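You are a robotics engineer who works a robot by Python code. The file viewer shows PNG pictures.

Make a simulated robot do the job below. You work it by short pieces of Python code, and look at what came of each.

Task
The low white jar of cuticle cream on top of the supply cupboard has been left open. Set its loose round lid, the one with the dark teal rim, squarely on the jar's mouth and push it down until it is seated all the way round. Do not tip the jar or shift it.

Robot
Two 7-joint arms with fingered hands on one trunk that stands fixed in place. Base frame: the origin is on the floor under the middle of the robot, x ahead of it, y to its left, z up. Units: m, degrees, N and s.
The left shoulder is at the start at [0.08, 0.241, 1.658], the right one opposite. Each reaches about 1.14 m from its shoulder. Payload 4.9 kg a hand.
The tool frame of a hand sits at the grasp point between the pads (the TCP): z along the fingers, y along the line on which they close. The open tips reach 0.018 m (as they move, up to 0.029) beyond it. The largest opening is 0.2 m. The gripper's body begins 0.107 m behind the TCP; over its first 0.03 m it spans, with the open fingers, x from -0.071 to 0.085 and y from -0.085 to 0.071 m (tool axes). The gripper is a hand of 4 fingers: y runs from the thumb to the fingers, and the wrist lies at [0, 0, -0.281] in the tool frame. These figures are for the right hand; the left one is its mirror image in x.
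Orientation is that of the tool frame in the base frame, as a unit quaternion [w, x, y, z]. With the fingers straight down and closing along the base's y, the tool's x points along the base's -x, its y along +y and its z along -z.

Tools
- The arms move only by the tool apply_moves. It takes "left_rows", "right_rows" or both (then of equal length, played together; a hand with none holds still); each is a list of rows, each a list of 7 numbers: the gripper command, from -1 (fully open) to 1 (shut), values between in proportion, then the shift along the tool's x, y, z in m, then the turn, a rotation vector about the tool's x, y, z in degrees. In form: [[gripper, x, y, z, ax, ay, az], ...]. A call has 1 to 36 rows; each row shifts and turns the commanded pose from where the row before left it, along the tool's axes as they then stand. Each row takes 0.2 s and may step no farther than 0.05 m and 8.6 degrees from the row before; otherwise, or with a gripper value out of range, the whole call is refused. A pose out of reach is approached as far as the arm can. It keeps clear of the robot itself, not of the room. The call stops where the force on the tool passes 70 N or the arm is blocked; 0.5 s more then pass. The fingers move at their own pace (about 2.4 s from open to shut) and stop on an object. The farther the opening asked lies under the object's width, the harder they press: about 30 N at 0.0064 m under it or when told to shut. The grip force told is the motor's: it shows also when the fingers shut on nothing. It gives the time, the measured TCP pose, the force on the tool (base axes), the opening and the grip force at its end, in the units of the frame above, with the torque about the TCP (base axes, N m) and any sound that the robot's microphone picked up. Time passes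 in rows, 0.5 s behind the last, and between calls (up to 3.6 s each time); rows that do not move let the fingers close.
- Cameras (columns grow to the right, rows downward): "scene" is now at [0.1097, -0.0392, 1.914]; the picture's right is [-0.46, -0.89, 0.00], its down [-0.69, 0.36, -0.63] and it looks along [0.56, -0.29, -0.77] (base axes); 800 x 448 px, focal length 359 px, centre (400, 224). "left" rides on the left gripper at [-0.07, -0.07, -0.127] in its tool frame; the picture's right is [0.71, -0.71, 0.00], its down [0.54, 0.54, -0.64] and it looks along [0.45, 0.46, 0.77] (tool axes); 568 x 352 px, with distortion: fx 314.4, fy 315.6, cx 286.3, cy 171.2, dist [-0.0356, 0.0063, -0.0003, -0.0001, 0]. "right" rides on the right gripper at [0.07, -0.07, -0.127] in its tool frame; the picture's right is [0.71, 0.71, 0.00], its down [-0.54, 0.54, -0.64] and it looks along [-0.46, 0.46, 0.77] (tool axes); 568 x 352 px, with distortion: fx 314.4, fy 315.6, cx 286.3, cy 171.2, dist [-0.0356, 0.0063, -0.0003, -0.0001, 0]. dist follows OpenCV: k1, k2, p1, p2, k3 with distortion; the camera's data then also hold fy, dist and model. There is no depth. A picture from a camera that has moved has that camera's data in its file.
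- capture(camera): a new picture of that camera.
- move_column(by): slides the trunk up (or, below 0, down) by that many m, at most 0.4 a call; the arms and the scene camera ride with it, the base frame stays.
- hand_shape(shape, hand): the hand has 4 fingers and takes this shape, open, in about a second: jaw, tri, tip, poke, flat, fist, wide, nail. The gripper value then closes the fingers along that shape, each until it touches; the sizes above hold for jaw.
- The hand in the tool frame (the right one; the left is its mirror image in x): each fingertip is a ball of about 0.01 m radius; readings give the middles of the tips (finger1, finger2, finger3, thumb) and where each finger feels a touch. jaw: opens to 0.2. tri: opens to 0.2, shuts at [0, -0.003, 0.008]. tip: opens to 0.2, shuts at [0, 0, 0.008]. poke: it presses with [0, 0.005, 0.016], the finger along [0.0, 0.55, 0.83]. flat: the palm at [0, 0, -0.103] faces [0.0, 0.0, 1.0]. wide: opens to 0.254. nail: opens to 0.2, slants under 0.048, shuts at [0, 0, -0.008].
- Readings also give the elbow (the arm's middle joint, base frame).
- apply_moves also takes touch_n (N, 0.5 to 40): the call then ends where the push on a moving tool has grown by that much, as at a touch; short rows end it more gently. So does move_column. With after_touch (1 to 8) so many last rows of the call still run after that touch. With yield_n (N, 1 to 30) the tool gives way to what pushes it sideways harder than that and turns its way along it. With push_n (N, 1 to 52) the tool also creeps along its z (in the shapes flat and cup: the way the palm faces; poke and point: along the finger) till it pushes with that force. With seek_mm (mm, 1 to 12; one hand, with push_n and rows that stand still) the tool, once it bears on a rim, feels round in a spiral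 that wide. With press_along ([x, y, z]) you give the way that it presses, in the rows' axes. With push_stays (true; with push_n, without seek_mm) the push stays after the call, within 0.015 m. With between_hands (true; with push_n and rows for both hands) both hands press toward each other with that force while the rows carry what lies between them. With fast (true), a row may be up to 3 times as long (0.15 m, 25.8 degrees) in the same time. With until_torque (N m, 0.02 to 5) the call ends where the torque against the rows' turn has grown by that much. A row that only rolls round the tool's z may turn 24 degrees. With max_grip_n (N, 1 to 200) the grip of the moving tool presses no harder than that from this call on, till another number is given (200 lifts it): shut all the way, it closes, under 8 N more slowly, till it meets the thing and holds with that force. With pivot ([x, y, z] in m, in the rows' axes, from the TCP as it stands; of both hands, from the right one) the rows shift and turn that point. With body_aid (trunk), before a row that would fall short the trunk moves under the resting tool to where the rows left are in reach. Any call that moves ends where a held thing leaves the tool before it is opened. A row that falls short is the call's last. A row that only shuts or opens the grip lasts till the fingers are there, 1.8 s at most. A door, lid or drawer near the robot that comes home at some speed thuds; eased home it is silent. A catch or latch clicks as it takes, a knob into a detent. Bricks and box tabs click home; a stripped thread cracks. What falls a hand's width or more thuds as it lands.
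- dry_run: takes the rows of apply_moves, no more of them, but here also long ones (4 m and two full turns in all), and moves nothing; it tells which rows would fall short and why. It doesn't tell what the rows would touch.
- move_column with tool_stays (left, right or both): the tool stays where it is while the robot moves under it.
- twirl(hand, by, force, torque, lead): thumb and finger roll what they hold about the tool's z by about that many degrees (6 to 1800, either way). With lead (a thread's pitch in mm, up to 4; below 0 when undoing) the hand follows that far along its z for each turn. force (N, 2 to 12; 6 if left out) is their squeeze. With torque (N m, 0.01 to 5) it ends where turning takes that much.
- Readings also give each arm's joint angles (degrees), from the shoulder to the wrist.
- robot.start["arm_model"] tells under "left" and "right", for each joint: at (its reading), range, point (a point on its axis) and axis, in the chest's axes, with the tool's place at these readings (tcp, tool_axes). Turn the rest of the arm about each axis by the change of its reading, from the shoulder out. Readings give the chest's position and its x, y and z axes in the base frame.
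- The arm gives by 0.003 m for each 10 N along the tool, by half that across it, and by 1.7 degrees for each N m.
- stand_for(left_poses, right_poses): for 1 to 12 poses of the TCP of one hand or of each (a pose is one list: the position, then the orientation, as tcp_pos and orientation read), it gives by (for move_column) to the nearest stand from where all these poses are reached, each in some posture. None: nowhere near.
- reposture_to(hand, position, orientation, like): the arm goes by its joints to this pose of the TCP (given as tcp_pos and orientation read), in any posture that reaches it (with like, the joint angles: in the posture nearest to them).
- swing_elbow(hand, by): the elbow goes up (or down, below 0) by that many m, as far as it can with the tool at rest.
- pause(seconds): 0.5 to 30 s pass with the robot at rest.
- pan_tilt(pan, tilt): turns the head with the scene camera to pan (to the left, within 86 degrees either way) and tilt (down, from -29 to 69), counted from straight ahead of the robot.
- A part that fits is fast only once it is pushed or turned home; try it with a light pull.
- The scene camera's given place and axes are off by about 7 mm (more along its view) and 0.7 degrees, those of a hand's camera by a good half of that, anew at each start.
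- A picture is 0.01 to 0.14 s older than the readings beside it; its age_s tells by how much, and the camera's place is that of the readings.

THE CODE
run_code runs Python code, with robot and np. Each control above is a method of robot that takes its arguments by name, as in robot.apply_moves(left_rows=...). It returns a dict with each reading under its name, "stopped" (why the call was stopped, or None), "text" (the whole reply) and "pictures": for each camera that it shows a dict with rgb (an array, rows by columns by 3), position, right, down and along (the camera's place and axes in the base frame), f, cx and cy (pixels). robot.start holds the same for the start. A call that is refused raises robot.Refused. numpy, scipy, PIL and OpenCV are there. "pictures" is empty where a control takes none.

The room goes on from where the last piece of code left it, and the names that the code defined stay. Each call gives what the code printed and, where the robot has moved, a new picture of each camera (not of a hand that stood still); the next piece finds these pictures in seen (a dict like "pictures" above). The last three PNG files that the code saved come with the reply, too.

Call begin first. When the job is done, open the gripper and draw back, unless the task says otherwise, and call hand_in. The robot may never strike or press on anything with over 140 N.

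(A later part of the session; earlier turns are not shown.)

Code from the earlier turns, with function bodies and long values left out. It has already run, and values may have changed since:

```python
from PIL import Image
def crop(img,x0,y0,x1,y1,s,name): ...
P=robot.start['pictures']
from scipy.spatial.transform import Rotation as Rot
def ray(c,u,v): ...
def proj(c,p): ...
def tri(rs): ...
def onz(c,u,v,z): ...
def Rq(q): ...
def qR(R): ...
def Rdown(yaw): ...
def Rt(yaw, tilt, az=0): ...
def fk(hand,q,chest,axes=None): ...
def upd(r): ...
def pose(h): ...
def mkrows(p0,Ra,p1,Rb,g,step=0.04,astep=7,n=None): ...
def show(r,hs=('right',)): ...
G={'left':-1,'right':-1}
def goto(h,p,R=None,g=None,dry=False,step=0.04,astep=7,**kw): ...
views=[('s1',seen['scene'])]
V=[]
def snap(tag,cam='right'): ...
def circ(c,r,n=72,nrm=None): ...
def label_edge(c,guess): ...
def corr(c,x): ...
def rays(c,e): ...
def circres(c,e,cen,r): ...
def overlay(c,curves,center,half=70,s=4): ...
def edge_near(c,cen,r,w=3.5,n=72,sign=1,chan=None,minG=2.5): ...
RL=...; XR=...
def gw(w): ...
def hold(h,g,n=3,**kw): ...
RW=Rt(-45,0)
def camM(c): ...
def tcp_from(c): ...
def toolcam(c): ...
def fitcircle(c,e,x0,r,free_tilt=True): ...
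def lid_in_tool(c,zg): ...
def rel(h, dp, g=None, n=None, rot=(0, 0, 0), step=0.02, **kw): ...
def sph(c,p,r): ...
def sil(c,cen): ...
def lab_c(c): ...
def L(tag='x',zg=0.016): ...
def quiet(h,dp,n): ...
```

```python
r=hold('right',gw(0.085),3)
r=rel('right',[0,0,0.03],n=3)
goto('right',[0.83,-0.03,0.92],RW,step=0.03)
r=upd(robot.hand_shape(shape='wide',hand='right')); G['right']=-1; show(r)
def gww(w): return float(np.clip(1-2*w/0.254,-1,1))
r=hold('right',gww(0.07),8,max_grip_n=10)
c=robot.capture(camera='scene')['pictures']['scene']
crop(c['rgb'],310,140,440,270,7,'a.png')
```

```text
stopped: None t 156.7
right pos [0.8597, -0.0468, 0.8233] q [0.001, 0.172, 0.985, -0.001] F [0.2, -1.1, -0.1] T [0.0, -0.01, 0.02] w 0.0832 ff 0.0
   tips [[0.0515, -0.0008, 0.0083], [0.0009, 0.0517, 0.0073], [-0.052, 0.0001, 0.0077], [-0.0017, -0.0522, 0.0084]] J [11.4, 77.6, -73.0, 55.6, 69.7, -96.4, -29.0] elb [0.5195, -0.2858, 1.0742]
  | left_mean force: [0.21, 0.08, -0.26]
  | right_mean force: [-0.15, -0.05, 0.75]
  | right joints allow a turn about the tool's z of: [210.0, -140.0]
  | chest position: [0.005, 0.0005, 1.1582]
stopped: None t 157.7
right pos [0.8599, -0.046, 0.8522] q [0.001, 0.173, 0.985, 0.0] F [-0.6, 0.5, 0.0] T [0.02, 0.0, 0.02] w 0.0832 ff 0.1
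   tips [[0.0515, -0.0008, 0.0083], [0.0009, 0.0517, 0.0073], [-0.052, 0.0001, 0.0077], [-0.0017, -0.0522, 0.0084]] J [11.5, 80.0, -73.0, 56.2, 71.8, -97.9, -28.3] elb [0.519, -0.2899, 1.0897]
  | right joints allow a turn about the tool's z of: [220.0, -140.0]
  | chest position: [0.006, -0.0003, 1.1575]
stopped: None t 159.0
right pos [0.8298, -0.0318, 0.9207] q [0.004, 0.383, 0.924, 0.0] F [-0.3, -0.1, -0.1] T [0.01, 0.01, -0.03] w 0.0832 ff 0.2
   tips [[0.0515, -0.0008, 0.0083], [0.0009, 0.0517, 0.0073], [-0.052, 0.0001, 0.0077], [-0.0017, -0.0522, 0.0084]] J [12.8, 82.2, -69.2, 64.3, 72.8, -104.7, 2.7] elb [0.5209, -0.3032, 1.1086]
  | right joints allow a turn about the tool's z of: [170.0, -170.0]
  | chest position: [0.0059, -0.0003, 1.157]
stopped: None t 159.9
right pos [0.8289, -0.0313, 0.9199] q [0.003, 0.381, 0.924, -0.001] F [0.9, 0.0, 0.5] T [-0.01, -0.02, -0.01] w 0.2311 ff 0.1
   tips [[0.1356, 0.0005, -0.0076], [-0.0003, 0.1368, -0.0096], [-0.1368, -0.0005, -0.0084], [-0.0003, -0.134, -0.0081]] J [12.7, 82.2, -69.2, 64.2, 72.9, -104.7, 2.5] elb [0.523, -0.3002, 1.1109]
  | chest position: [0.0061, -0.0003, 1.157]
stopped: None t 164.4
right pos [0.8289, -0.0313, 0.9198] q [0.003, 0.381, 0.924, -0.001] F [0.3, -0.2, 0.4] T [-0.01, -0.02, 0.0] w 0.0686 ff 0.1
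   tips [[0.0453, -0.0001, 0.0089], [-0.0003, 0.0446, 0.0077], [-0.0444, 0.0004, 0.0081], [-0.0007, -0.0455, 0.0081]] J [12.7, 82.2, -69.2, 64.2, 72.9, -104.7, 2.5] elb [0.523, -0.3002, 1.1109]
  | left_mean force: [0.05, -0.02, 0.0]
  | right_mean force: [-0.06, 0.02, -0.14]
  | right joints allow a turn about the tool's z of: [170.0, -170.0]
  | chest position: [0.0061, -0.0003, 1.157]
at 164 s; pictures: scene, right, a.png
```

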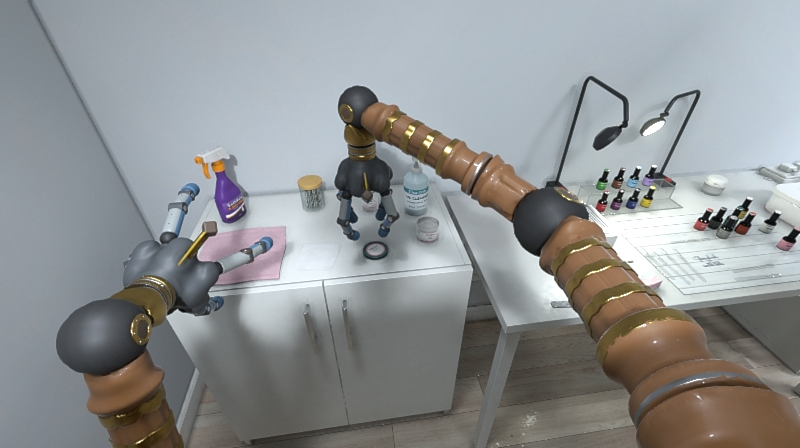

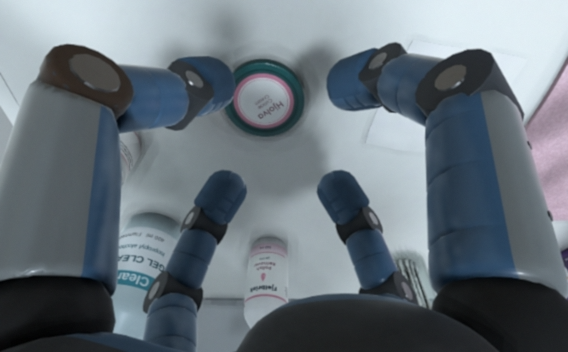

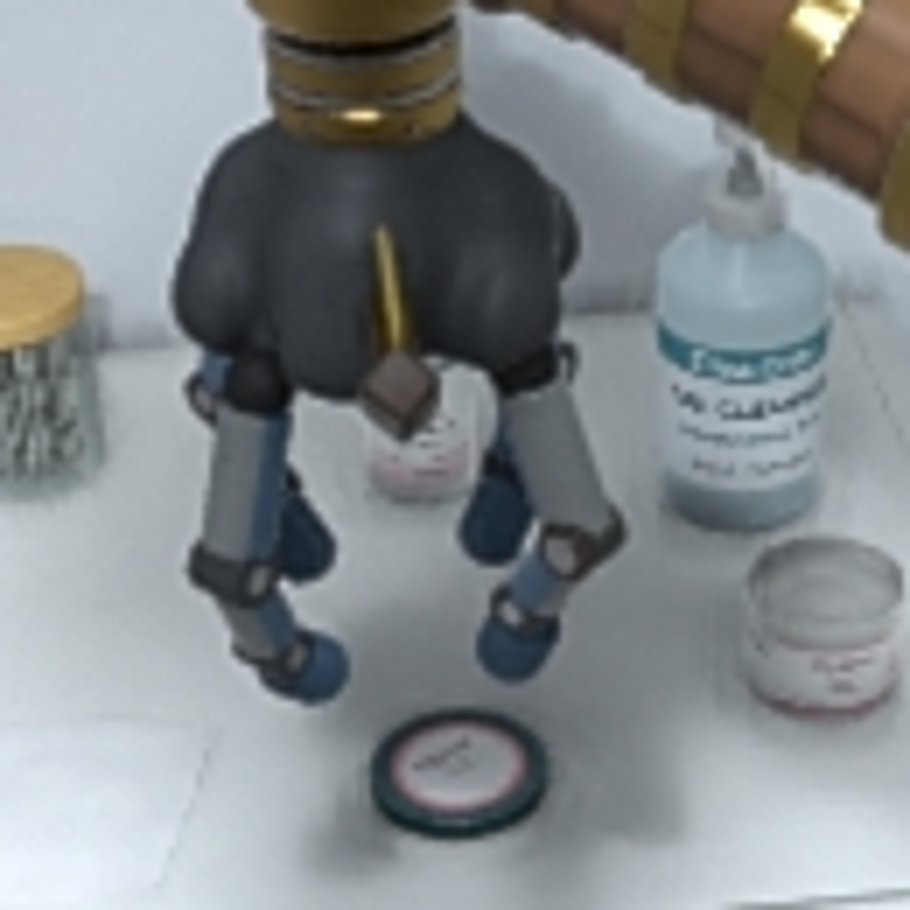

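```python
RN=Rt(-120,0)
goto('right',[0.85,-0.046,0.91],RN,step=0.03,astep=8)
r=upd(robot.hand_shape(shape='nail',hand='right')); G['right']=-1
r=hold('right',gw(0.08),6)
c=snap('n0'); p,R=tcp_from(c); g=R.inv().apply(np.array([0.86,-0.046,0.803])-p)
tc=toolcam(c); l=fitcircle(tc,label_edge(tc,g),g,RL)[0]; print(l,p+R.apply(l),R.apply([0,0,1]))
print('tips',[ (p+R.apply(t)).round(3) for t in r['right_fingertips']])
r=rel('right',R.apply([l[0],l[1],0])+[0,0,-0.07],step=0.015)
l,_=L(zg=0.037)
```

```text
stopped: None t 166.9
right pos [0.85, -0.0442, 0.91] q [0.001, 0.867, 0.499, -0.001] F [-0.4, 0.9, 0.1] T [0.02, 0.0, 0.01] w 0.0686 ff 0.0
   tips [[0.0453, -0.0001, 0.0089], [-0.0003, 0.0446, 0.0077], [-0.0444, 0.0004, 0.0081], [-0.0007, -0.0455, 0.0081]] J [10.5, 79.0, -62.6, 58.9, 65.3, -106.6, 72.2] elb [0.5226, -0.285, 1.0934]
  | right joints allow a turn about the tool's z of: [100.0, -240.0]
  | chest position: [0.0047, -0.0001, 1.1585]
stopped: None t 171.7
right pos [0.8501, -0.0442, 0.91] q [0.0, 0.866, 0.501, -0.002] F [0.3, 0.1, -0.3] T [-0.01, -0.02, -0.02] w 0.0806 ff 0.1
   tips [[0.1417, 0.0001, -0.0094], [-0.0001, 0.0503, 0.0082], [-0.1452, -0.0003, -0.0121], [0.0, -0.05, 0.0078]] J [10.5, 79.0, -62.6, 58.9, 65.3, -106.6, 72.0] elb [0.5226, -0.285, 1.0934]
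  | left_mean force: [0.12, -0.08, -0.04]
  | right_mean force: [0.05, -0.07, 0.0]
  | right joints allow a turn about the tool's z of: [100.0, -240.0]
  | chest position: [0.0047, -0.0001, 1.1585]
[0.003  0.0094 0.1064] [ 0.8588 -0.0475  0.8024] [-0.0014 -0.0003 -1.    ]
tips [array([0.92 , 0.077, 0.918]), array([ 0.893, -0.071,  0.901]), array([ 0.776, -0.171,  0.921]), array([ 0.806, -0.02 ,  0.901])]
stopped: None t 173.3
right pos [0.8587, -0.0477, 0.8392] q [0.0, 0.866, 0.501, -0.002] F [0.5, -0.2, 1.1] T [-0.01, 0.04, 0.03] w 0.0806 ff 0.0
   tips [[0.1449, 0.0003, -0.0118], [-0.0001, 0.0503, 0.0082], [-0.1452, -0.0003, -0.0121], [0.0, -0.05, 0.0078]] J [10.2, 75.7, -66.0, 55.8, 64.1, -100.7, 70.0] elb [0.5156, -0.2813, 1.063]
  | right joints allow a turn about the tool's z of: [110.0, -240.0]
  | chest position: [0.0047, -0.0, 1.1587]
   LID in tool [-0.0007  0.0015  0.0355] tilt [-0.04 -0.35] px [281.14 120.37  75.34  86.65]
at 173 s; pictures: scene, right
```

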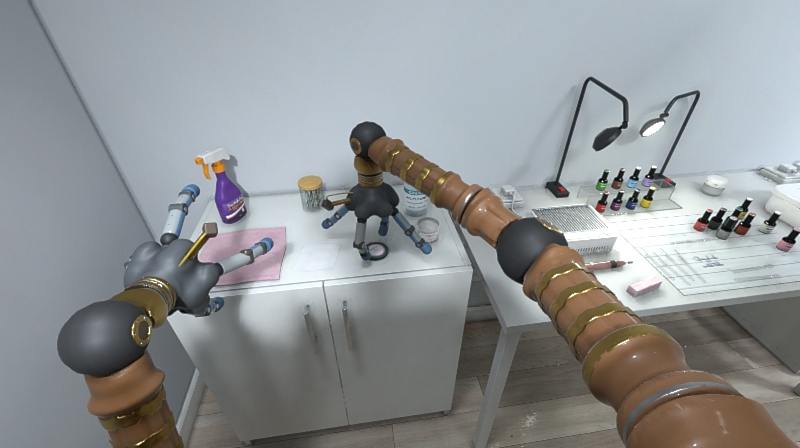

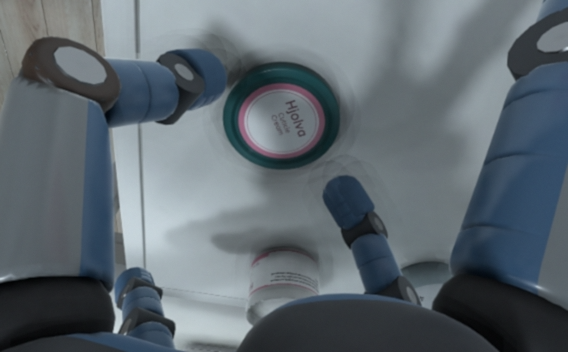

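```python
BIAS=np.array([0.0003,0.0008,0])
p,R=pose('right')
r=rel('right',R.apply([l[0]-BIAS[0],l[1]-BIAS[1],0])+[0,0,-0.012],n=3)
r=rel('right',[0,0,-0.014],n=10,touch_n=3); L()
r=hold('right',G['right'],3,push_n=4)
r=hold('right',1.0,8,push_n=4,max_grip_n=5); L()
r=rel('right',[0,0,0.005],n=3); L()
crop(V[-1]['c']['rgb'],134,0,434,260,4,'a.png')
```

```text
stopped: None t 174.3
right pos [0.8588, -0.0489, 0.828] q [0.0, 0.866, 0.501, -0.002] F [-0.5, 0.2, 0.2] T [-0.01, 0.01, -0.01] w 0.0806 ff 0.1
   tips [[0.1449, 0.0003, -0.0118], [-0.0001, 0.0503, 0.0082], [-0.1452, -0.0003, -0.0121], [0.0, -0.05, 0.0078]] J [10.4, 74.8, -66.1, 55.7, 63.5, -100.0, 69.7] elb [0.5195, -0.2834, 1.0573]
  | right joints allow a turn about the tool's z of: [110.0, -240.0]
  | chest position: [0.0048, -0.0001, 1.1586]
stopped: stopped in row 9 (right hand): the force on the tool changed by as much as was asked; the commanded pose now lies on the row's line, as far along as the tool got t 176.6
right pos [0.8593, -0.0489, 0.8189] q [0.0, 0.866, 0.501, -0.002] F [-0.3, -0.5, 1.0] T [-0.04, -0.03, 0.02] w 0.0807 ff 0.0
   tips [[0.1449, 0.0003, -0.0118], [-0.0004, 0.0487, 0.0073], [-0.1452, -0.0003, -0.0121], [0.0, -0.05, 0.0078]] J [10.4, 74.2, -66.1, 55.5, 63.0, -99.4, 69.5] elb [0.5162, -0.2817, 1.0536]
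  | right_touch: [-, [-0.0014, 0.0489, 0.0195], -, -]
  | right joints allow a turn about the tool's z of: [110.0, -240.0]
  | chest position: [0.0047, -0.0001, 1.1586]
  | stopped in row 9 (right hand): the force on the tool changed by as much as was asked; the commanded pose now lies on the row's line, as far along as the tool got
   LID in tool [ 0.0012 -0.0005  0.0155] tilt [-0.18 -0.46] px [280.34 134.54  80.22  95.39]
stopped: None t 177.6
right pos [0.8602, -0.0486, 0.8182] q [0.0, 0.866, 0.501, -0.001] F [-1.5, -0.3, 4.2] T [-0.03, -0.04, 0.07] w 0.0812 ff 0.1
   tips [[0.1449, 0.0003, -0.0118], [0.0001, 0.0499, 0.0079], [-0.1452, -0.0003, -0.0121], [0.0, -0.05, 0.0078]] J [10.3, 74.2, -66.2, 55.5, 62.9, -99.4, 69.5] elb [0.514, -0.2821, 1.0555]
  | left_mean force: [0.0, 0.15, 0.25]
  | right_mean force: [0.0, 0.18, 3.3]
  | right_touch: [-, [0.001, 0.0486, 0.0189], -, [-0.0001, -0.0528, 0.0196]]
  | right joints allow a turn about the tool's z of: [110.0, -240.0]
  | chest position: [0.0042, -0.0001, 1.1586]
stopped: None t 179.5
right pos [0.8597, -0.0488, 0.8154] q [0.0, 0.866, 0.501, -0.001] F [-0.6, 0.2, 3.8] T [-0.02, 0.01, -0.03] w 0.0668 ff 4.4
   tips [[0.1257, -0.0004, 0.0018], [-0.0011, 0.0433, 0.005], [-0.1304, -0.0001, -0.0009], [0.0001, -0.0425, 0.0048]] J [10.2, 74.0, -66.1, 55.3, 62.8, -99.1, 69.3] elb [0.5168, -0.2787, 1.0503]
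  | left_mean force: [0.06, 0.04, 0.01]
  | right_mean force: [-0.08, -0.34, 2.42]
  | right_touch: [-, [-0.0015, 0.0369, 0.0074], -, [0.0008, -0.0375, 0.0065]]
  | right joints allow a turn about the tool's z of: [110.0, -240.0]
  | chest position: [0.0043, -0.0, 1.1586]
   LID in tool [0.0004 0.001  0.0122] tilt [-0.21 -0.35] px [281.03 140.47  79.89  96.26]
stopped: None t 180.6
right pos [0.8596, -0.0479, 0.8177] q [0.0, 0.866, 0.501, -0.002] F [0.1, -0.6, 0.3] T [-0.03, 0.04, -0.02] w 0.0669 ff 5.1
   tips [[0.1206, 0.0, 0.005], [-0.0004, 0.0427, 0.0055], [-0.1227, -0.0001, 0.0024], [0.0001, -0.0425, 0.0048]] J [10.2, 74.1, -66.0, 55.4, 62.8, -99.4, 69.4] elb [0.5144, -0.2841, 1.0536]
  | right_touch: [-, [-0.0007, 0.0362, 0.0061], -, [0.0011, -0.0362, 0.0073]]
  | right joints allow a turn about the tool's z of: [110.0, -240.0]
  | chest position: [0.0048, -0.0001, 1.1586]
   LID in tool [0.0009 0.0009 0.0129] tilt [-0.09 -0.49] px [281.71 139.1   79.85  96.06]
at 181 s; pictures: scene, right, a.png
```

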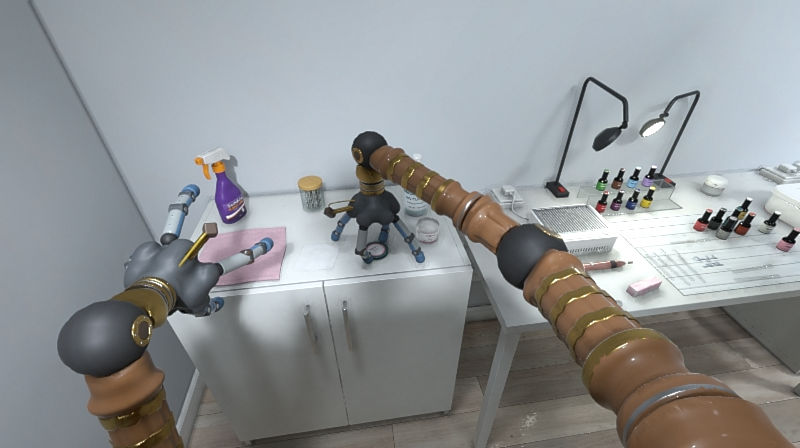

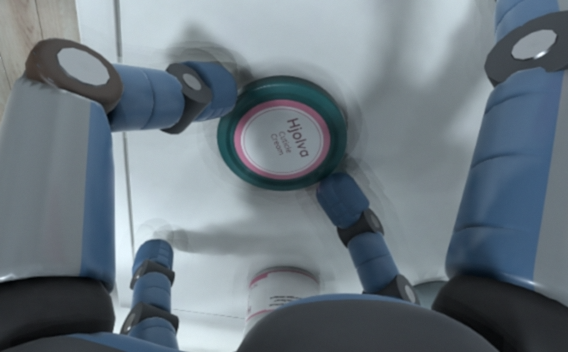

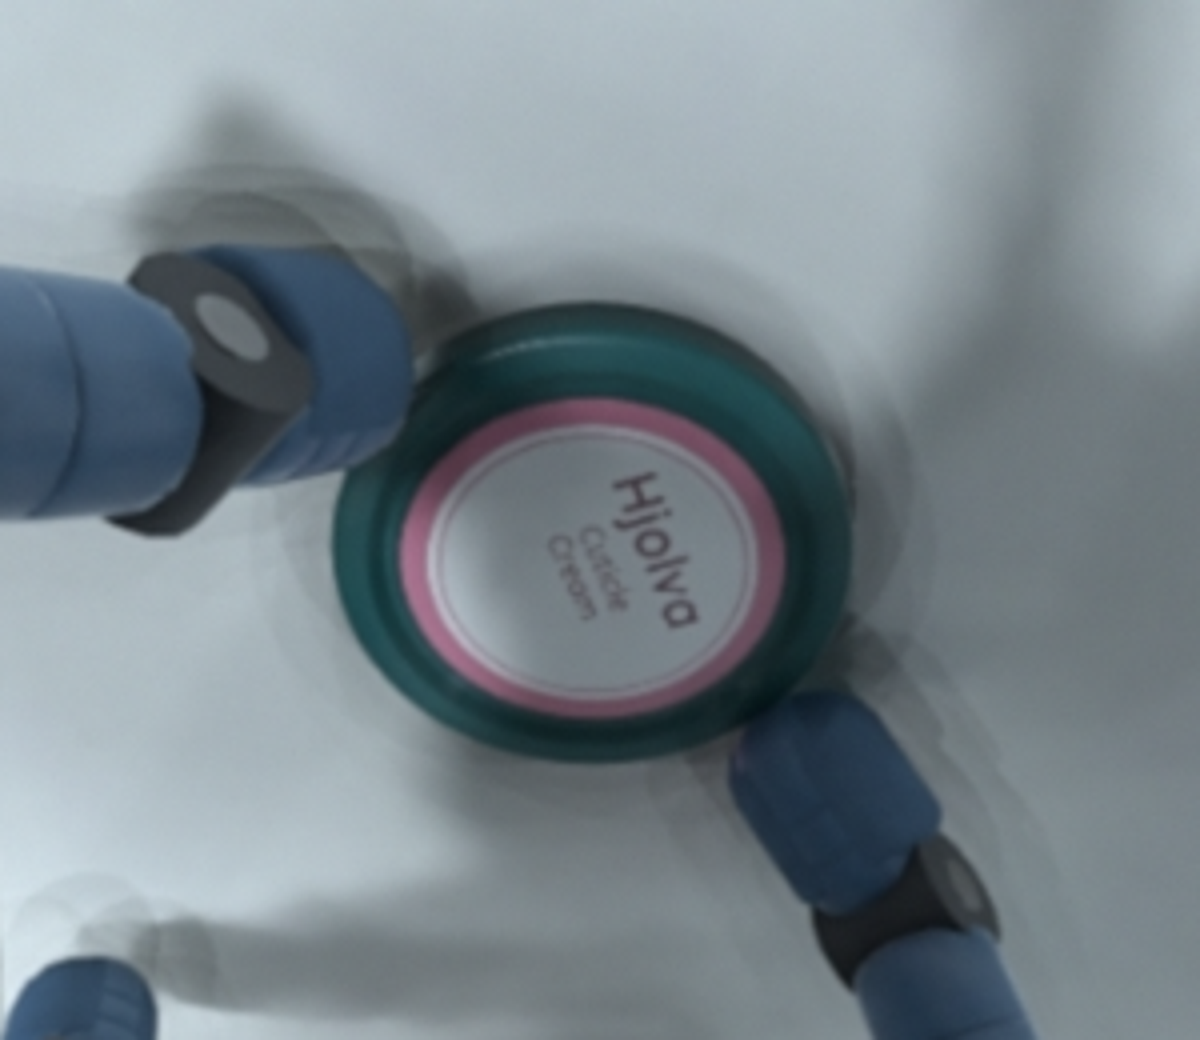

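```python
r=quiet('right',[0,0,0.004],2); l0,_=L()
for dp in [[0,-0.04,0],[0,0.04,0],[0.02,-0.04,0],[-0.02,0.04,0]]:
    r=quiet('right',dp,8)
    if r['stopped']: break
    l,tl=L()
    if l[2]>l0[2]+0.0015: break
show(r)
```

```text
None 181.2 [0.8597, -0.0487, 0.8201] 0.0669 4.9 [0.0047, -0.0001, 1.1586]
   LID in tool [0.0009 0.0009 0.0129] tilt [-0.12 -0.58] px [281.75 139.11  79.81  96.06]
None 183.1 [0.8602, -0.0892, 0.8233] 0.0663 5.0 [0.0047, -0.0004, 1.1586]
   LID in tool [0.0003 0.001  0.0128] tilt [-0.69 -0.15] px [281.74 140.47  79.64  94.79]
None 185.2 [0.8597, -0.0489, 0.8221] 0.0664 4.4 [0.005, 0.0007, 1.1596]
   LID in tool [0.0007 0.001  0.0128] tilt [-0.33 -0.21] px [281.5  139.48  80.11  96.03]
None 187.1 [0.8793, -0.0897, 0.8242] 0.0664 5.1 [0.005, 0.0006, 1.1596]
   LID in tool [0.0007 0.001  0.0128] tilt [-0.33 -0.29] px [281.54 139.43  80.08  96.05]
None 189.2 [0.8585, -0.051, 0.8229] 0.0664 4.4 [0.0049, 0.0007, 1.1596]
   LID in tool [0.0007 0.001  0.0129] tilt [-0.36 -0.23] px [281.55 139.42  80.09  95.98]
stopped: None t 189.2
right pos [0.8585, -0.051, 0.8229] q [0.0, 0.866, 0.501, -0.002] F [-1.4, -0.2, -0.4] T [-0.01, 0.01, 0.02] w 0.0664 ff 4.4
   tips [[0.1206, 0.0, 0.005], [-0.0009, 0.0428, 0.0047], [-0.1212, 0.0003, 0.0037], [0.0001, -0.0425, 0.0048]] J [10.0, 73.6, -64.5, 55.6, 61.5, -100.3, 69.2] elb [0.5144, -0.2788, 1.0516]
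  | right_touch: [-, [-0.0011, 0.0356, 0.0068], -, [0.0013, -0.0355, 0.0071]]
  | right joints allow a turn about the tool's z of: [110.0, -240.0]
  | chest position: [0.0049, 0.0007, 1.1596]
at 189 s; pictures: scene, right
```

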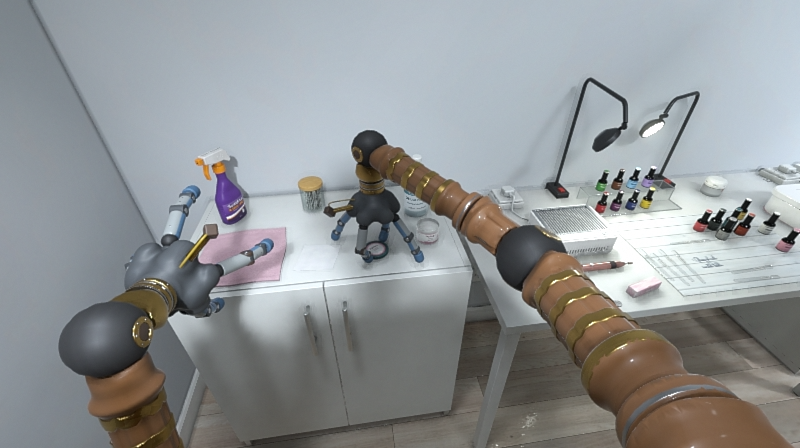

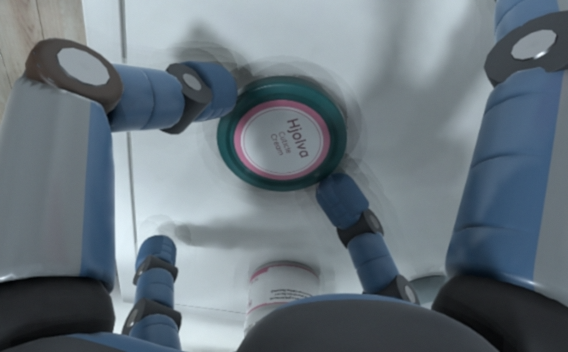

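```python
for dp in [[0,-0.05,0],[0,0.05,0],[0.02,-0.05,0],[-0.02,0.05,0]]:
    r=quiet('right',dp,5)
    if r['stopped']: break
    l,tl=L()
    if l[2]>l0[2]+0.0015: break
show(r)
```

```text
None 190.6 [0.8587, -0.098, 0.8221] 0.0664 5.0 [0.0064, 0.0, 1.1597]
   LID in tool [0.0007 0.001  0.0129] tilt [-0.37 -0.23] px [281.57 139.42  80.1   95.98]
None 192.2 [0.8592, -0.0493, 0.8225] 0.0664 5.0 [0.0064, 0.0004, 1.1597]
   LID in tool [0.0007 0.001  0.0129] tilt [-0.3 -0.4] px [281.87 139.62  79.76  95.61]
None 193.7 [0.8799, -0.0975, 0.8219] 0.0666 4.9 [0.0066, 0.0003, 1.1596]
   LID in tool [0.0006 0.0018 0.0135] tilt [-0.38 -1.24] px [282.43 139.86  78.9   95.46]
None 195.1 [0.859, -0.0467, 0.8235] 0.0666 4.8 [0.0059, 0.0005, 1.1593]
   LID in tool [0.0007 0.0017 0.0135] tilt [-0.2  -1.15] px [282.38 139.6   79.    95.6 ]
stopped: None t 195.1
right pos [0.859, -0.0467, 0.8235] q [0.001, 0.866, 0.501, -0.001] F [-0.3, 0.5, 0.2] T [-0.01, -0.03, 0.01] w 0.0666 ff 4.8
   tips [[0.1206, 0.0, 0.005], [0.0006, 0.0441, 0.0056], [-0.1212, 0.0003, 0.0037], [-0.0001, -0.0417, 0.0038]] J [10.1, 74.3, -65.9, 55.5, 62.9, -99.7, 69.6] elb [0.5127, -0.2809, 1.0571]
  | right_touch: [-, [-0.0014, 0.0369, 0.0082], -, [0.0006, -0.0352, 0.0065]]
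  | right joints allow a turn about the tool's z of: [110.0, -240.0]
  | chest position: [0.0059, 0.0005, 1.1593]
at 195 s; pictures: scene
```

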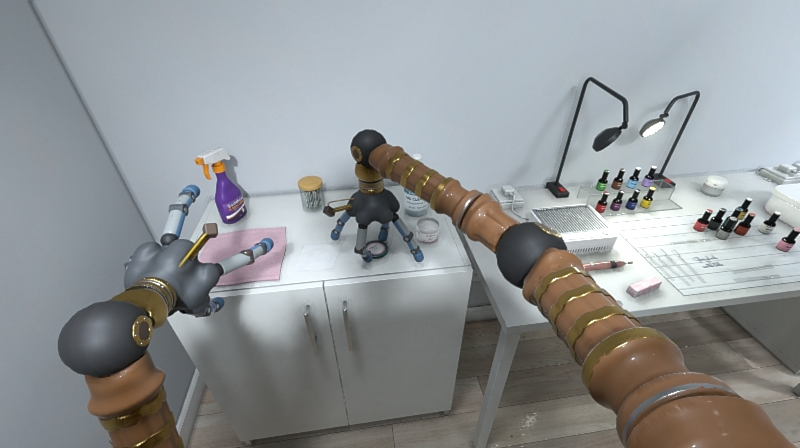

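```python
sc=seen['scene']
print('pump top',tri([ray(P['scene'],200+587/5,170+117/5),ray(sc,415.4,157.9)]))
print('nozzle',tri([ray(P['scene'],200+622/5,170+184/5),ray(sc,416.4,165)]), onz(P['scene'],200+622/5,170+184/5,0.99))
p,R=pose('right')
r=quiet('right',[0.884-p[0],-0.108-p[1],0],16); L()
r=rel('right',[0,0,-0.012],n=10,touch_n=2.5); L()
```

```text
pump top (array([ 1.0461, -0.1889,  0.9875]), [np.float64(0.004110706075341199), np.float64(0.0041107060753411695)])
nozzle (array([ 0.9494, -0.1793,  1.0143]), [np.float64(0.009472938986013996), np.float64(0.009472938986014038)]) [ 0.9699 -0.1926  0.99  ]
None 198.5 [0.8861, -0.1099, 0.8229] 0.0666 4.8 [0.0059, 0.0001, 1.1594]
   LID in tool [0.0007 0.0017 0.0136] tilt [-0.33 -1.21] px [282.36 139.52  79.04  95.55]
stopped: stopped in row 8 (right hand): the force on the tool changed by as much as was asked; the commanded pose now lies on the row's line, as far along as the tool got t 200.6
right pos [0.884, -0.1095, 0.8158] q [0.0, 0.866, 0.501, -0.002] F [1.0, -0.2, 2.5] T [-0.01, -0.01, -0.02] w 0.0665 ff 4.5
   tips [[0.1206, 0.0, 0.005], [0.0006, 0.0426, 0.0048], [-0.1212, 0.0003, 0.0037], [-0.0001, -0.0417, 0.0038]] J [12.5, 74.7, -64.7, 50.4, 61.7, -98.5, 62.3] elb [0.5151, -0.3, 1.0592]
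  | right_touch: [-, [-0.001, 0.0364, 0.0069], -, [0.0007, -0.0349, 0.0074]]
  | right joints allow a turn about the tool's z of: [120.0, -230.0]
  | chest position: [0.0057, 0.0002, 1.1594]
  | stopped in row 8 (right hand): the force on the tool changed by as much as was asked; the commanded pose now lies on the row's line, as far along as the tool got
   LID in tool [0.0006 0.0014 0.0131] tilt [-0.18 -0.31] px [281.95 139.9   79.64  95.8 ]
at 201 s; pictures: scene, right
```

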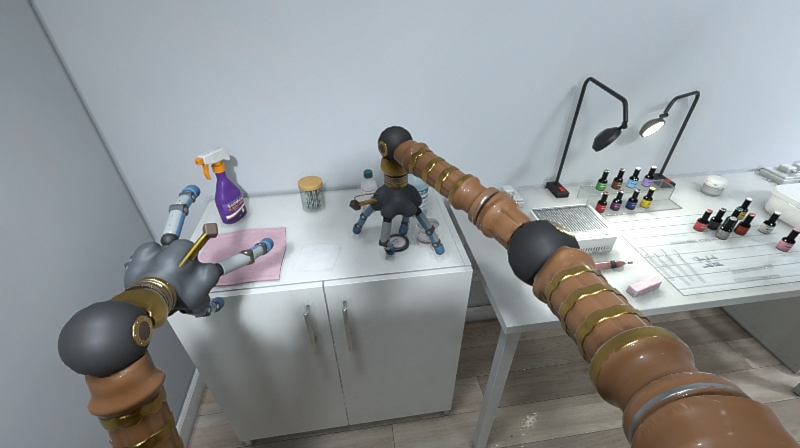

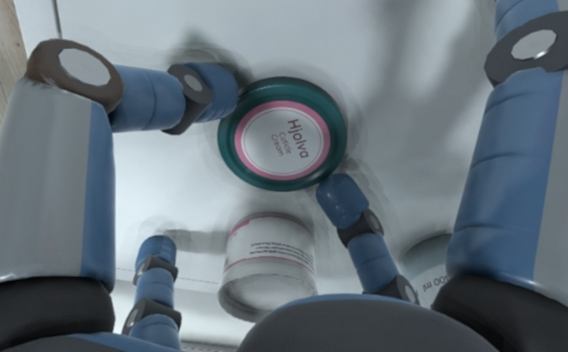

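```python
pt=np.array([1.046,-0.192,0.96])
cs=[P['scene'],views[0][1],sc]
marks=np.array([[1.046,-0.192,0.99],[1.02,-0.192,0.99],[1.0,-0.192,0.99],[0.98,-0.192,0.99]])
out=[overlay(c,[(marks,(255,0,0))],pt,30,8) for c in cs]
Image.fromarray(np.hstack(out)).save('a.png')
cs=[corr(v['c'],XR) for v in V if v['tag'] in('m_4','after','m_3')]
out=[overlay(c,[(marks,(255,0,0))],np.array([1.046,-0.192,0.92]),60,4) for c in cs]
Image.fromarray(np.hstack(out)).save('b.png')
```

```text
at 201 s; pictures: a.png, b.png
```

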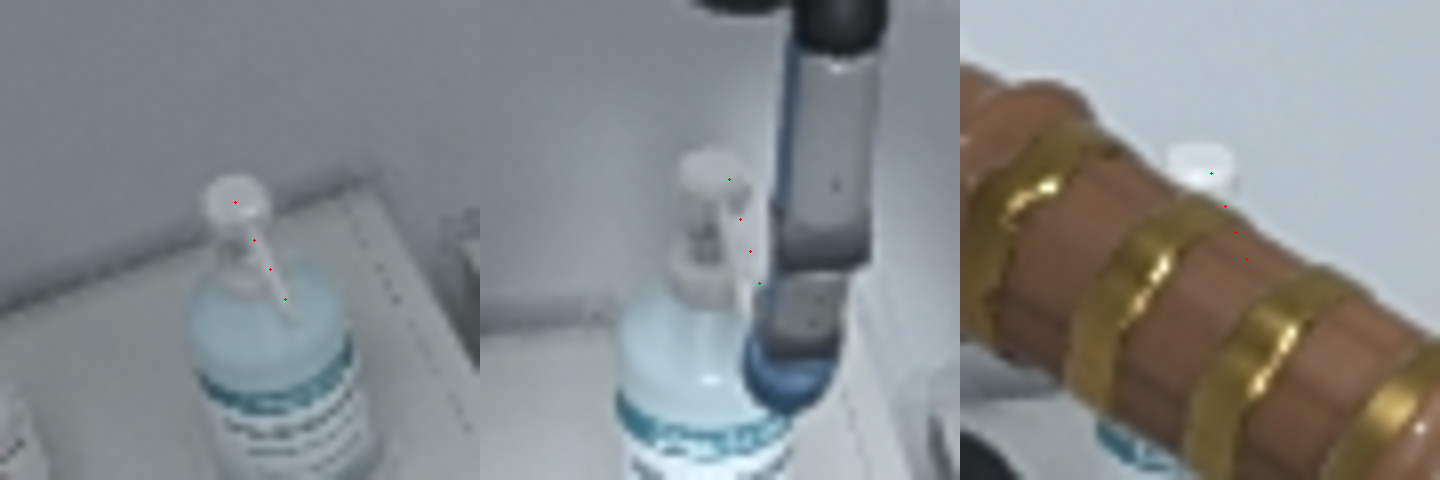

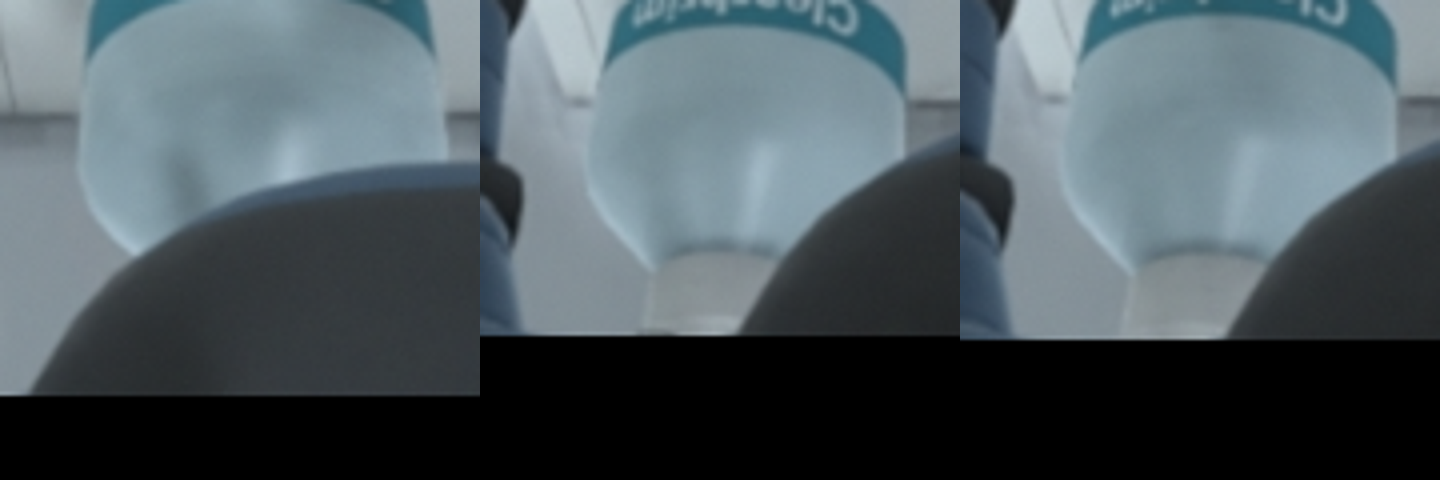

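```python
r=rel('right',[0,0,0.002],g=gw(0.085),n=4)
r=rel('right',[0,0,0.03],n=3); L(zg=0.045)
goto('right',[0.86,-0.10,0.95],RN,step=0.03)
goto('right',[0.86,-0.10,1.05],Rt(-135,15),step=0.03)
r=upd(robot.hand_shape(shape='jaw',hand='right')); G['right']=-1
goto('right',[0.94,-0.10,1.05],Rt(-135,15),step=0.03)
upd(robot.pause(seconds=0.5)); c1=snap('noz1')
crop(c1['rgb'],0,0,568,352,2,'a.png')
```

```text
stopped: None t 202.7
right pos [0.8862, -0.1113, 0.8196] q [0.0, 0.866, 0.501, -0.002] F [0.1, -0.5, -0.1] T [0.0, -0.02, -0.03] w 0.0754 ff 0.1
   tips [[0.1359, -0.0002, -0.0053], [0.0, 0.0463, 0.0067], [-0.1312, -0.0005, -0.0025], [-0.0004, -0.049, 0.0074]] J [12.5, 74.8, -64.5, 50.5, 61.8, -98.7, 62.3] elb [0.5131, -0.2976, 1.0635]
  | right joints allow a turn about the tool's z of: [120.0, -230.0]
  | chest position: [0.0059, 0.0002, 1.1593]
stopped: None t 203.7
right pos [0.8846, -0.1106, 0.8475] q [0.0, 0.866, 0.501, -0.001] F [0.4, 0.5, 0.0] T [0.0, -0.01, 0.02] w 0.0854 ff 0.1
   tips [[0.1459, -0.0002, -0.0129], [0.0006, 0.0518, 0.0074], [-0.1468, 0.0006, -0.0136], [0.0001, -0.0519, 0.0074]] J [12.5, 76.4, -63.3, 51.2, 62.1, -100.9, 62.6] elb [0.5163, -0.2978, 1.0737]
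  | right joints allow a turn about the tool's z of: [120.0, -230.0]
  | chest position: [0.0058, 0.0003, 1.1594]
   LID in tool [ 0.0008 -0.0002  0.0438] tilt [-0.24 -0.39] px [281.23 110.29  75.15  84.4 ]
stopped: None t 205.0
right pos [0.8614, -0.1006, 0.9516] q [0.0, 0.866, 0.501, -0.001] F [0.4, -0.3, -0.3] T [0.02, 0.03, 0.03] w 0.0854 ff 0.1
   tips [[0.1459, -0.0002, -0.0129], [0.0006, 0.0518, 0.0074], [-0.1468, 0.0006, -0.0136], [0.0001, -0.0519, 0.0074]] J [14.2, 82.2, -61.9, 58.3, 67.4, -108.8, 68.3] elb [0.5213, -0.3132, 1.1168]
  | right joints allow a turn about the tool's z of: [100.0, -240.0]
  | chest position: [0.0049, -0.0, 1.1589]
stopped: None t 206.2
right pos [0.8583, -0.0998, 1.051] q [0.048, 0.917, 0.376, 0.122] F [0.7, -0.5, 0.1] T [0.03, -0.03, 0.01] w 0.0854 ff 0.0
   tips [[0.1459, -0.0002, -0.0129], [0.0006, 0.0518, 0.0074], [-0.1468, 0.0006, -0.0136], [0.0001, -0.0519, 0.0074]] J [21.8, 88.5, -65.2, 75.3, 69.6, -103.3, 93.0] elb [0.5091, -0.3723, 1.1684]
  | right joints allow a turn about the tool's z of: [80.0, -260.0]
  | chest position: [0.0064, -0.0012, 1.1603]
stopped: None t 208.2
right pos [0.9416, -0.1009, 1.0496] q [0.051, 0.917, 0.378, 0.118] F [-0.4, -0.6, 0.5] T [0.0, -0.04, -0.03] w 0.1995 ff 0.0
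   tips [[0.1098, -0.0001, 0.0083], [0.0003, 0.1092, 0.0072], [-0.1098, -0.0005, 0.008], [-0.0003, -0.1096, 0.0075]] J [12.8, 93.0, -67.8, 50.9, 68.8, -96.9, 79.9] elb [0.5246, -0.3017, 1.1976]
  | right joints allow a turn about the tool's z of: [100.0, -250.0]
  | chest position: [0.0049, -0.0002, 1.1603]
at 209 s; pictures: scene, right, a.png
```

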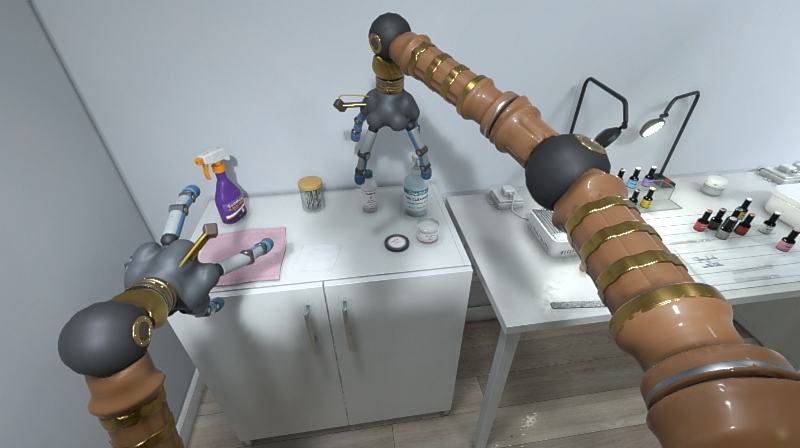

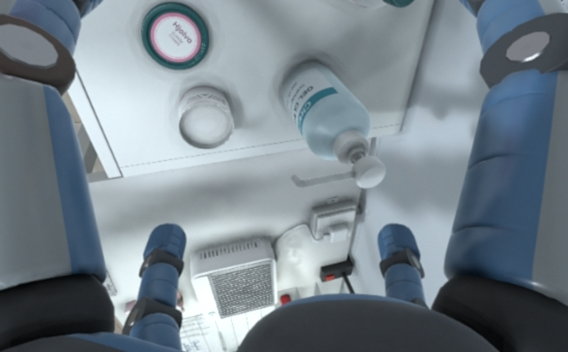

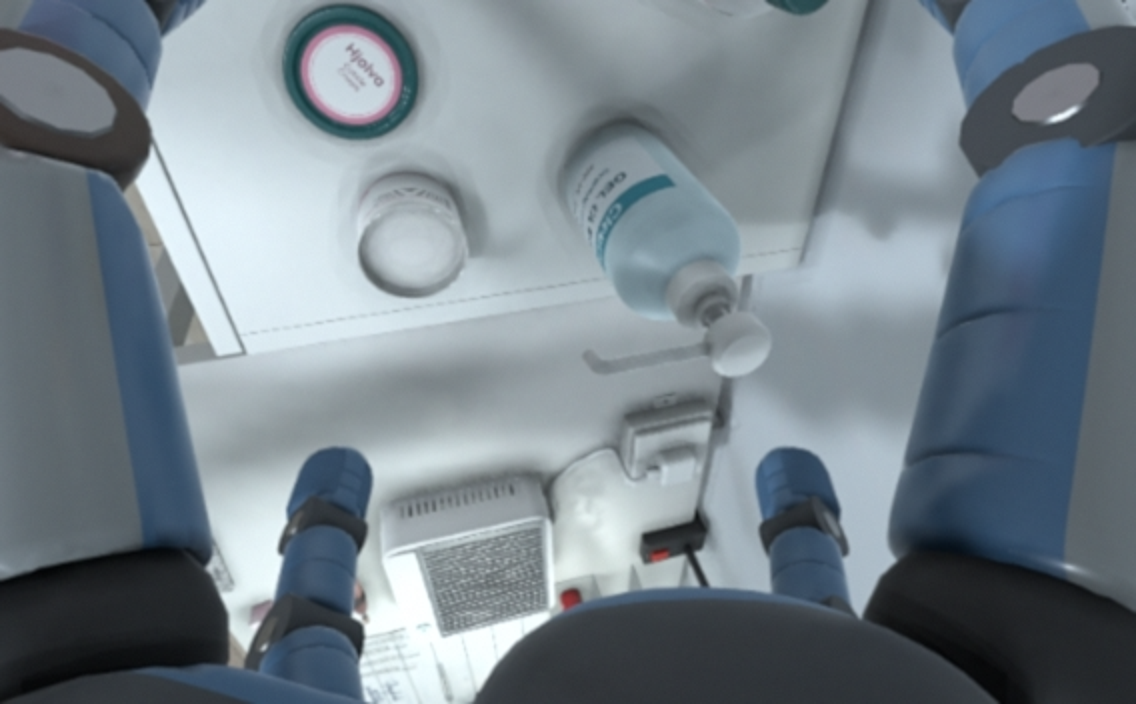

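```python
goto('right',[0.92,-0.14,1.05],Rt(-70,15),step=0.03,astep=8)
upd(robot.pause(seconds=0.5)); c2=snap('noz2')
a=corr(c1,XR); b=corr(c2,XR)
o,d=ray(a,292.5,178); pts=np.array([o+d*(z-o[2])/d[2] for z in np.arange(0.94,1.011,0.01)]); print(pts,proj(b,pts))
im=overlay(b,[(pts,(255,0,0))],pts[4],110,4); Image.fromarray(im).save('a.png')
```

```text
stopped: None t 210.9
right pos [0.9199, -0.1389, 1.0493] q [0.107, 0.568, 0.813, 0.076] F [-0.4, -0.6, -0.3] T [0.02, 0.02, 0.01] w 0.1995 ff 0.1
   tips [[0.1098, -0.0001, 0.0083], [0.0003, 0.1092, 0.0072], [-0.1098, -0.0005, 0.008], [-0.0003, -0.1096, 0.0075]] J [20.4, 93.3, -70.6, 60.6, 73.5, -96.4, 17.3] elb [0.5095, -0.3573, 1.1997]
  | right joints allow a turn about the tool's z of: [160.0, -190.0]
  | chest position: [0.0055, -0.0015, 1.1599]
[[ 0.9796 -0.2153  0.94  ]
 [ 0.9767 -0.2062  0.95  ]
 [ 0.9738 -0.1972  0.96  ]
 [ 0.9708 -0.1881  0.97  ]
 [ 0.9679 -0.179   0.98  ]
 [ 0.9649 -0.17    0.99  ]
 [ 0.962  -0.1609  1.    ]
 [ 0.9591 -0.1518  1.01  ]] [[220.6548 130.1964]
 [227.1827 132.6045]
 [234.2277 135.2039]
 [241.8527 138.018 ]
 [250.1313 141.074 ]
 [259.1498 144.4041]
 [269.0099 148.046 ]
 [279.8325 152.0447]]
at 211 s; pictures: scene, right, a.png
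```

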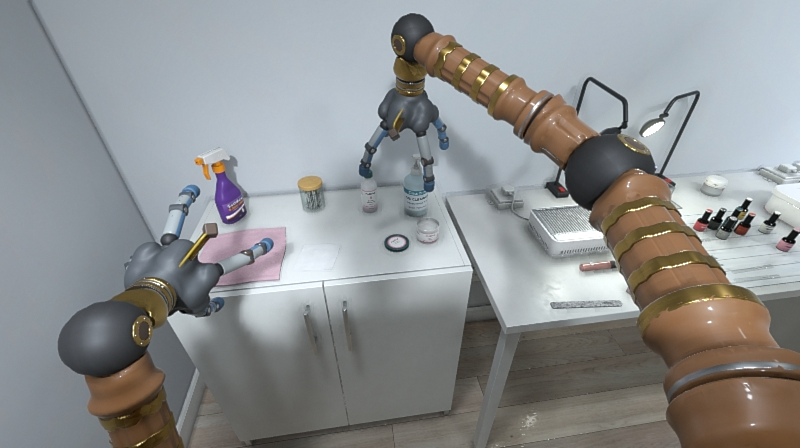

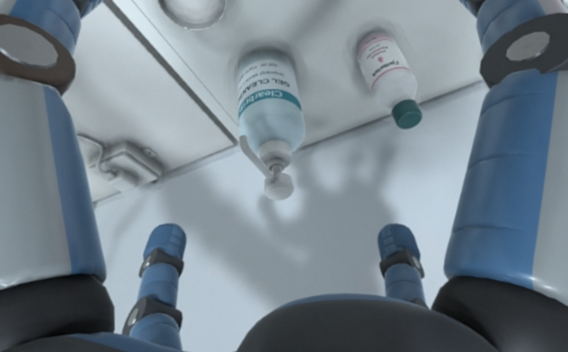

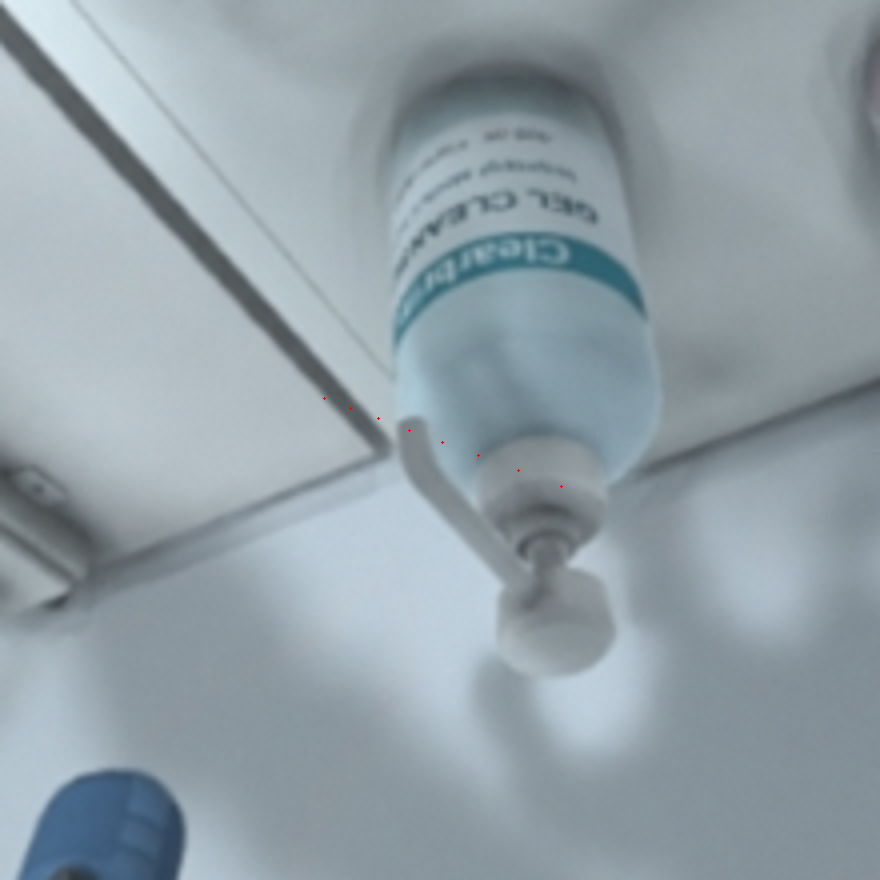

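```python
NOZ=np.array([0.971,-0.188,0.975])
RN=Rt(-135,0)
goto('right',[0.86,-0.13,1.05],Rt(-135,10),step=0.03,astep=8)
r=hold('right',gw(0.09),3)
goto('right',[0.86,-0.13,0.96],RN,step=0.03)
def leftR(az,pitch=0,roll=0):
    z=np.array([np.cos(np.radians(az))*np.cos(np.radians(pitch)),np.sin(np.radians(az))*np.cos(np.radians(pitch)),-np.sin(np.radians(pitch))])
    lf=np.array([-np.sin(np.radians(az)),np.cos(np.radians(az)),0]); lf=Rot.from_rotvec(z*np.radians(roll)).apply(lf)
    # tool (-x-y)/sqrt2 = lf ; (x-y)/sqrt2 = z cross lf
    w=np.cross(z,lf); x=(w-lf)/np.sqrt(2); y=(-lf-w)/np.sqrt(2)
    M=np.c_[x,y,z]; assert np.linalg.det(M)>0.99
    return Rot.from_matrix(M)
RLc=leftR(-55,10); cam=np.array([0.88,0.26,0.97]); pL=cam-RLc.apply([-0.07,-0.07,-0.127]); print(pL,RLc.apply([0.45,0.46,0.77]))
pl,Rl=pose('left'); print(np.degrees((Rl.inv()*RLc).as_rotvec()))
goto('left',[0.74,0.24,1.02],leftR(-25,10),dry=True)
```

```text
stopped: None t 213.8
right pos [0.8604, -0.1309, 1.0498] q [0.037, 0.921, 0.38, 0.08] F [-0.6, 0.4, -0.5] T [0.0, 0.06, -0.02] w 0.1995 ff 0.1
   tips [[0.1098, -0.0001, 0.0083], [0.0003, 0.1092, 0.0072], [-0.1098, -0.0005, 0.008], [-0.0003, -0.1096, 0.0075]] J [23.0, 92.2, -69.1, 69.5, 76.7, -103.1, 88.8] elb [0.5058, -0.3792, 1.1896]
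  | right joints allow a turn about the tool's z of: [90.0, -260.0]
  | chest position: [0.0053, -0.0014, 1.1599]
stopped: None t 216.6
right pos [0.8602, -0.13, 1.0526] q [0.036, 0.92, 0.381, 0.08] F [0.2, 0.6, -0.8] T [-0.01, 0.02, 0.02] w 0.0908 ff 0.1
   tips [[0.0541, 0.0007, 0.008], [0.0003, 0.0539, 0.0082], [-0.0543, 0.0, 0.0078], [0.0003, -0.0551, 0.0079]] J [23.0, 92.2, -69.1, 69.6, 76.7, -103.2, 88.8] elb [0.5058, -0.3792, 1.1896]
  | left_mean force: [-0.01, 0.02, 0.06]
  | right_mean force: [-0.07, -0.08, 0.02]
  | right joints allow a turn about the tool's z of: [90.0, -260.0]
  | chest position: [0.0054, -0.0014, 1.1599]
stopped: None t 218.0
right pos [0.8601, -0.1321, 0.9584] q [-0.002, 0.924, 0.383, -0.002] F [-0.6, -0.2, -0.2] T [-0.02, -0.03, -0.01] w 0.0907 ff 0.1
   tips [[0.0541, 0.0007, 0.008], [0.0003, 0.0539, 0.0082], [-0.0543, 0.0, 0.0078], [0.0003, -0.0551, 0.0079]] J [19.0, 86.4, -70.5, 59.8, 76.9, -104.8, 83.5] elb [0.5141, -0.3495, 1.1466]
  | right joints allow a turn about the tool's z of: [90.0, -250.0]
  | chest position: [0.0053, -0.0014, 1.1599]
[0.8706 0.1008 0.9479] [-0.0929 -0.9892 -0.1407]
[  34.2517   54.1849 -109.0931]
every row is in reach
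left fingertips at the last pose, as now bent (base frame): [[0.769, 0.312, 0.942], [0.703, 0.171, 0.943], [0.727, 0.16, 1.096], [0.793, 0.301, 1.096]]
at 218 s; pictures: scene, right
```

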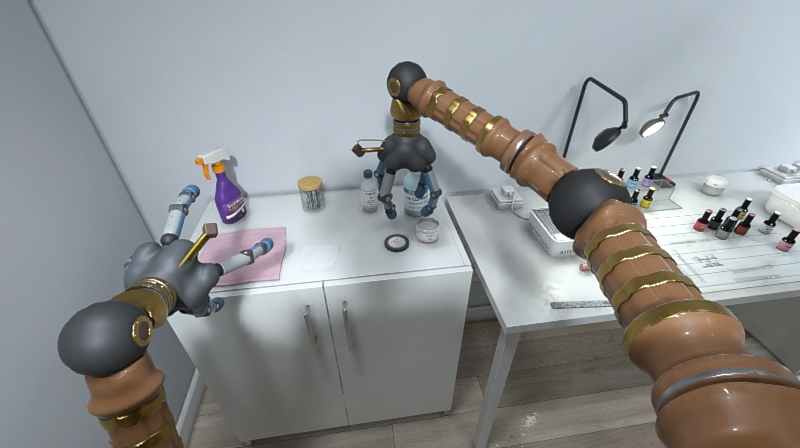

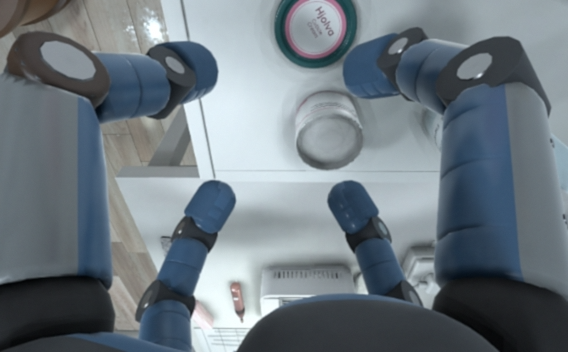

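```python
goto('left',[0.74,0.24,1.02],leftR(-25,10),g=gw(0.17))
goto('left',pL,RLc,dry=True)
```

```text
stopped: None t 222.4
left pos [0.7404, 0.2396, 1.02] q [-0.11, 0.626, -0.438, 0.636] F [0.0, 0.2, 0.5] T [0.01, -0.01, 0.02] w 0.1691 ff 0.0
   tips [[-0.0951, 0.0004, 0.0082], [0.0001, 0.0943, 0.007], [0.0938, -0.0002, 0.0076], [-0.0004, -0.0954, 0.0084]] J [-44.3, 41.9, 75.5, 131.3, 29.6, -98.4, 172.6] elb [0.3264, 0.0545, 0.8332]
  | left joints allow a turn about the tool's z of: [360.0, -90.0]
  | chest position: [0.0067, -0.0004, 1.1584]
every row is in reach
left fingertips at the last pose, as now bent (base frame): [[0.923, 0.143, 0.88], [0.814, 0.066, 0.88], [0.828, 0.047, 1.011], [0.937, 0.123, 1.012]]
at 222 s; pictures: scene, left
```

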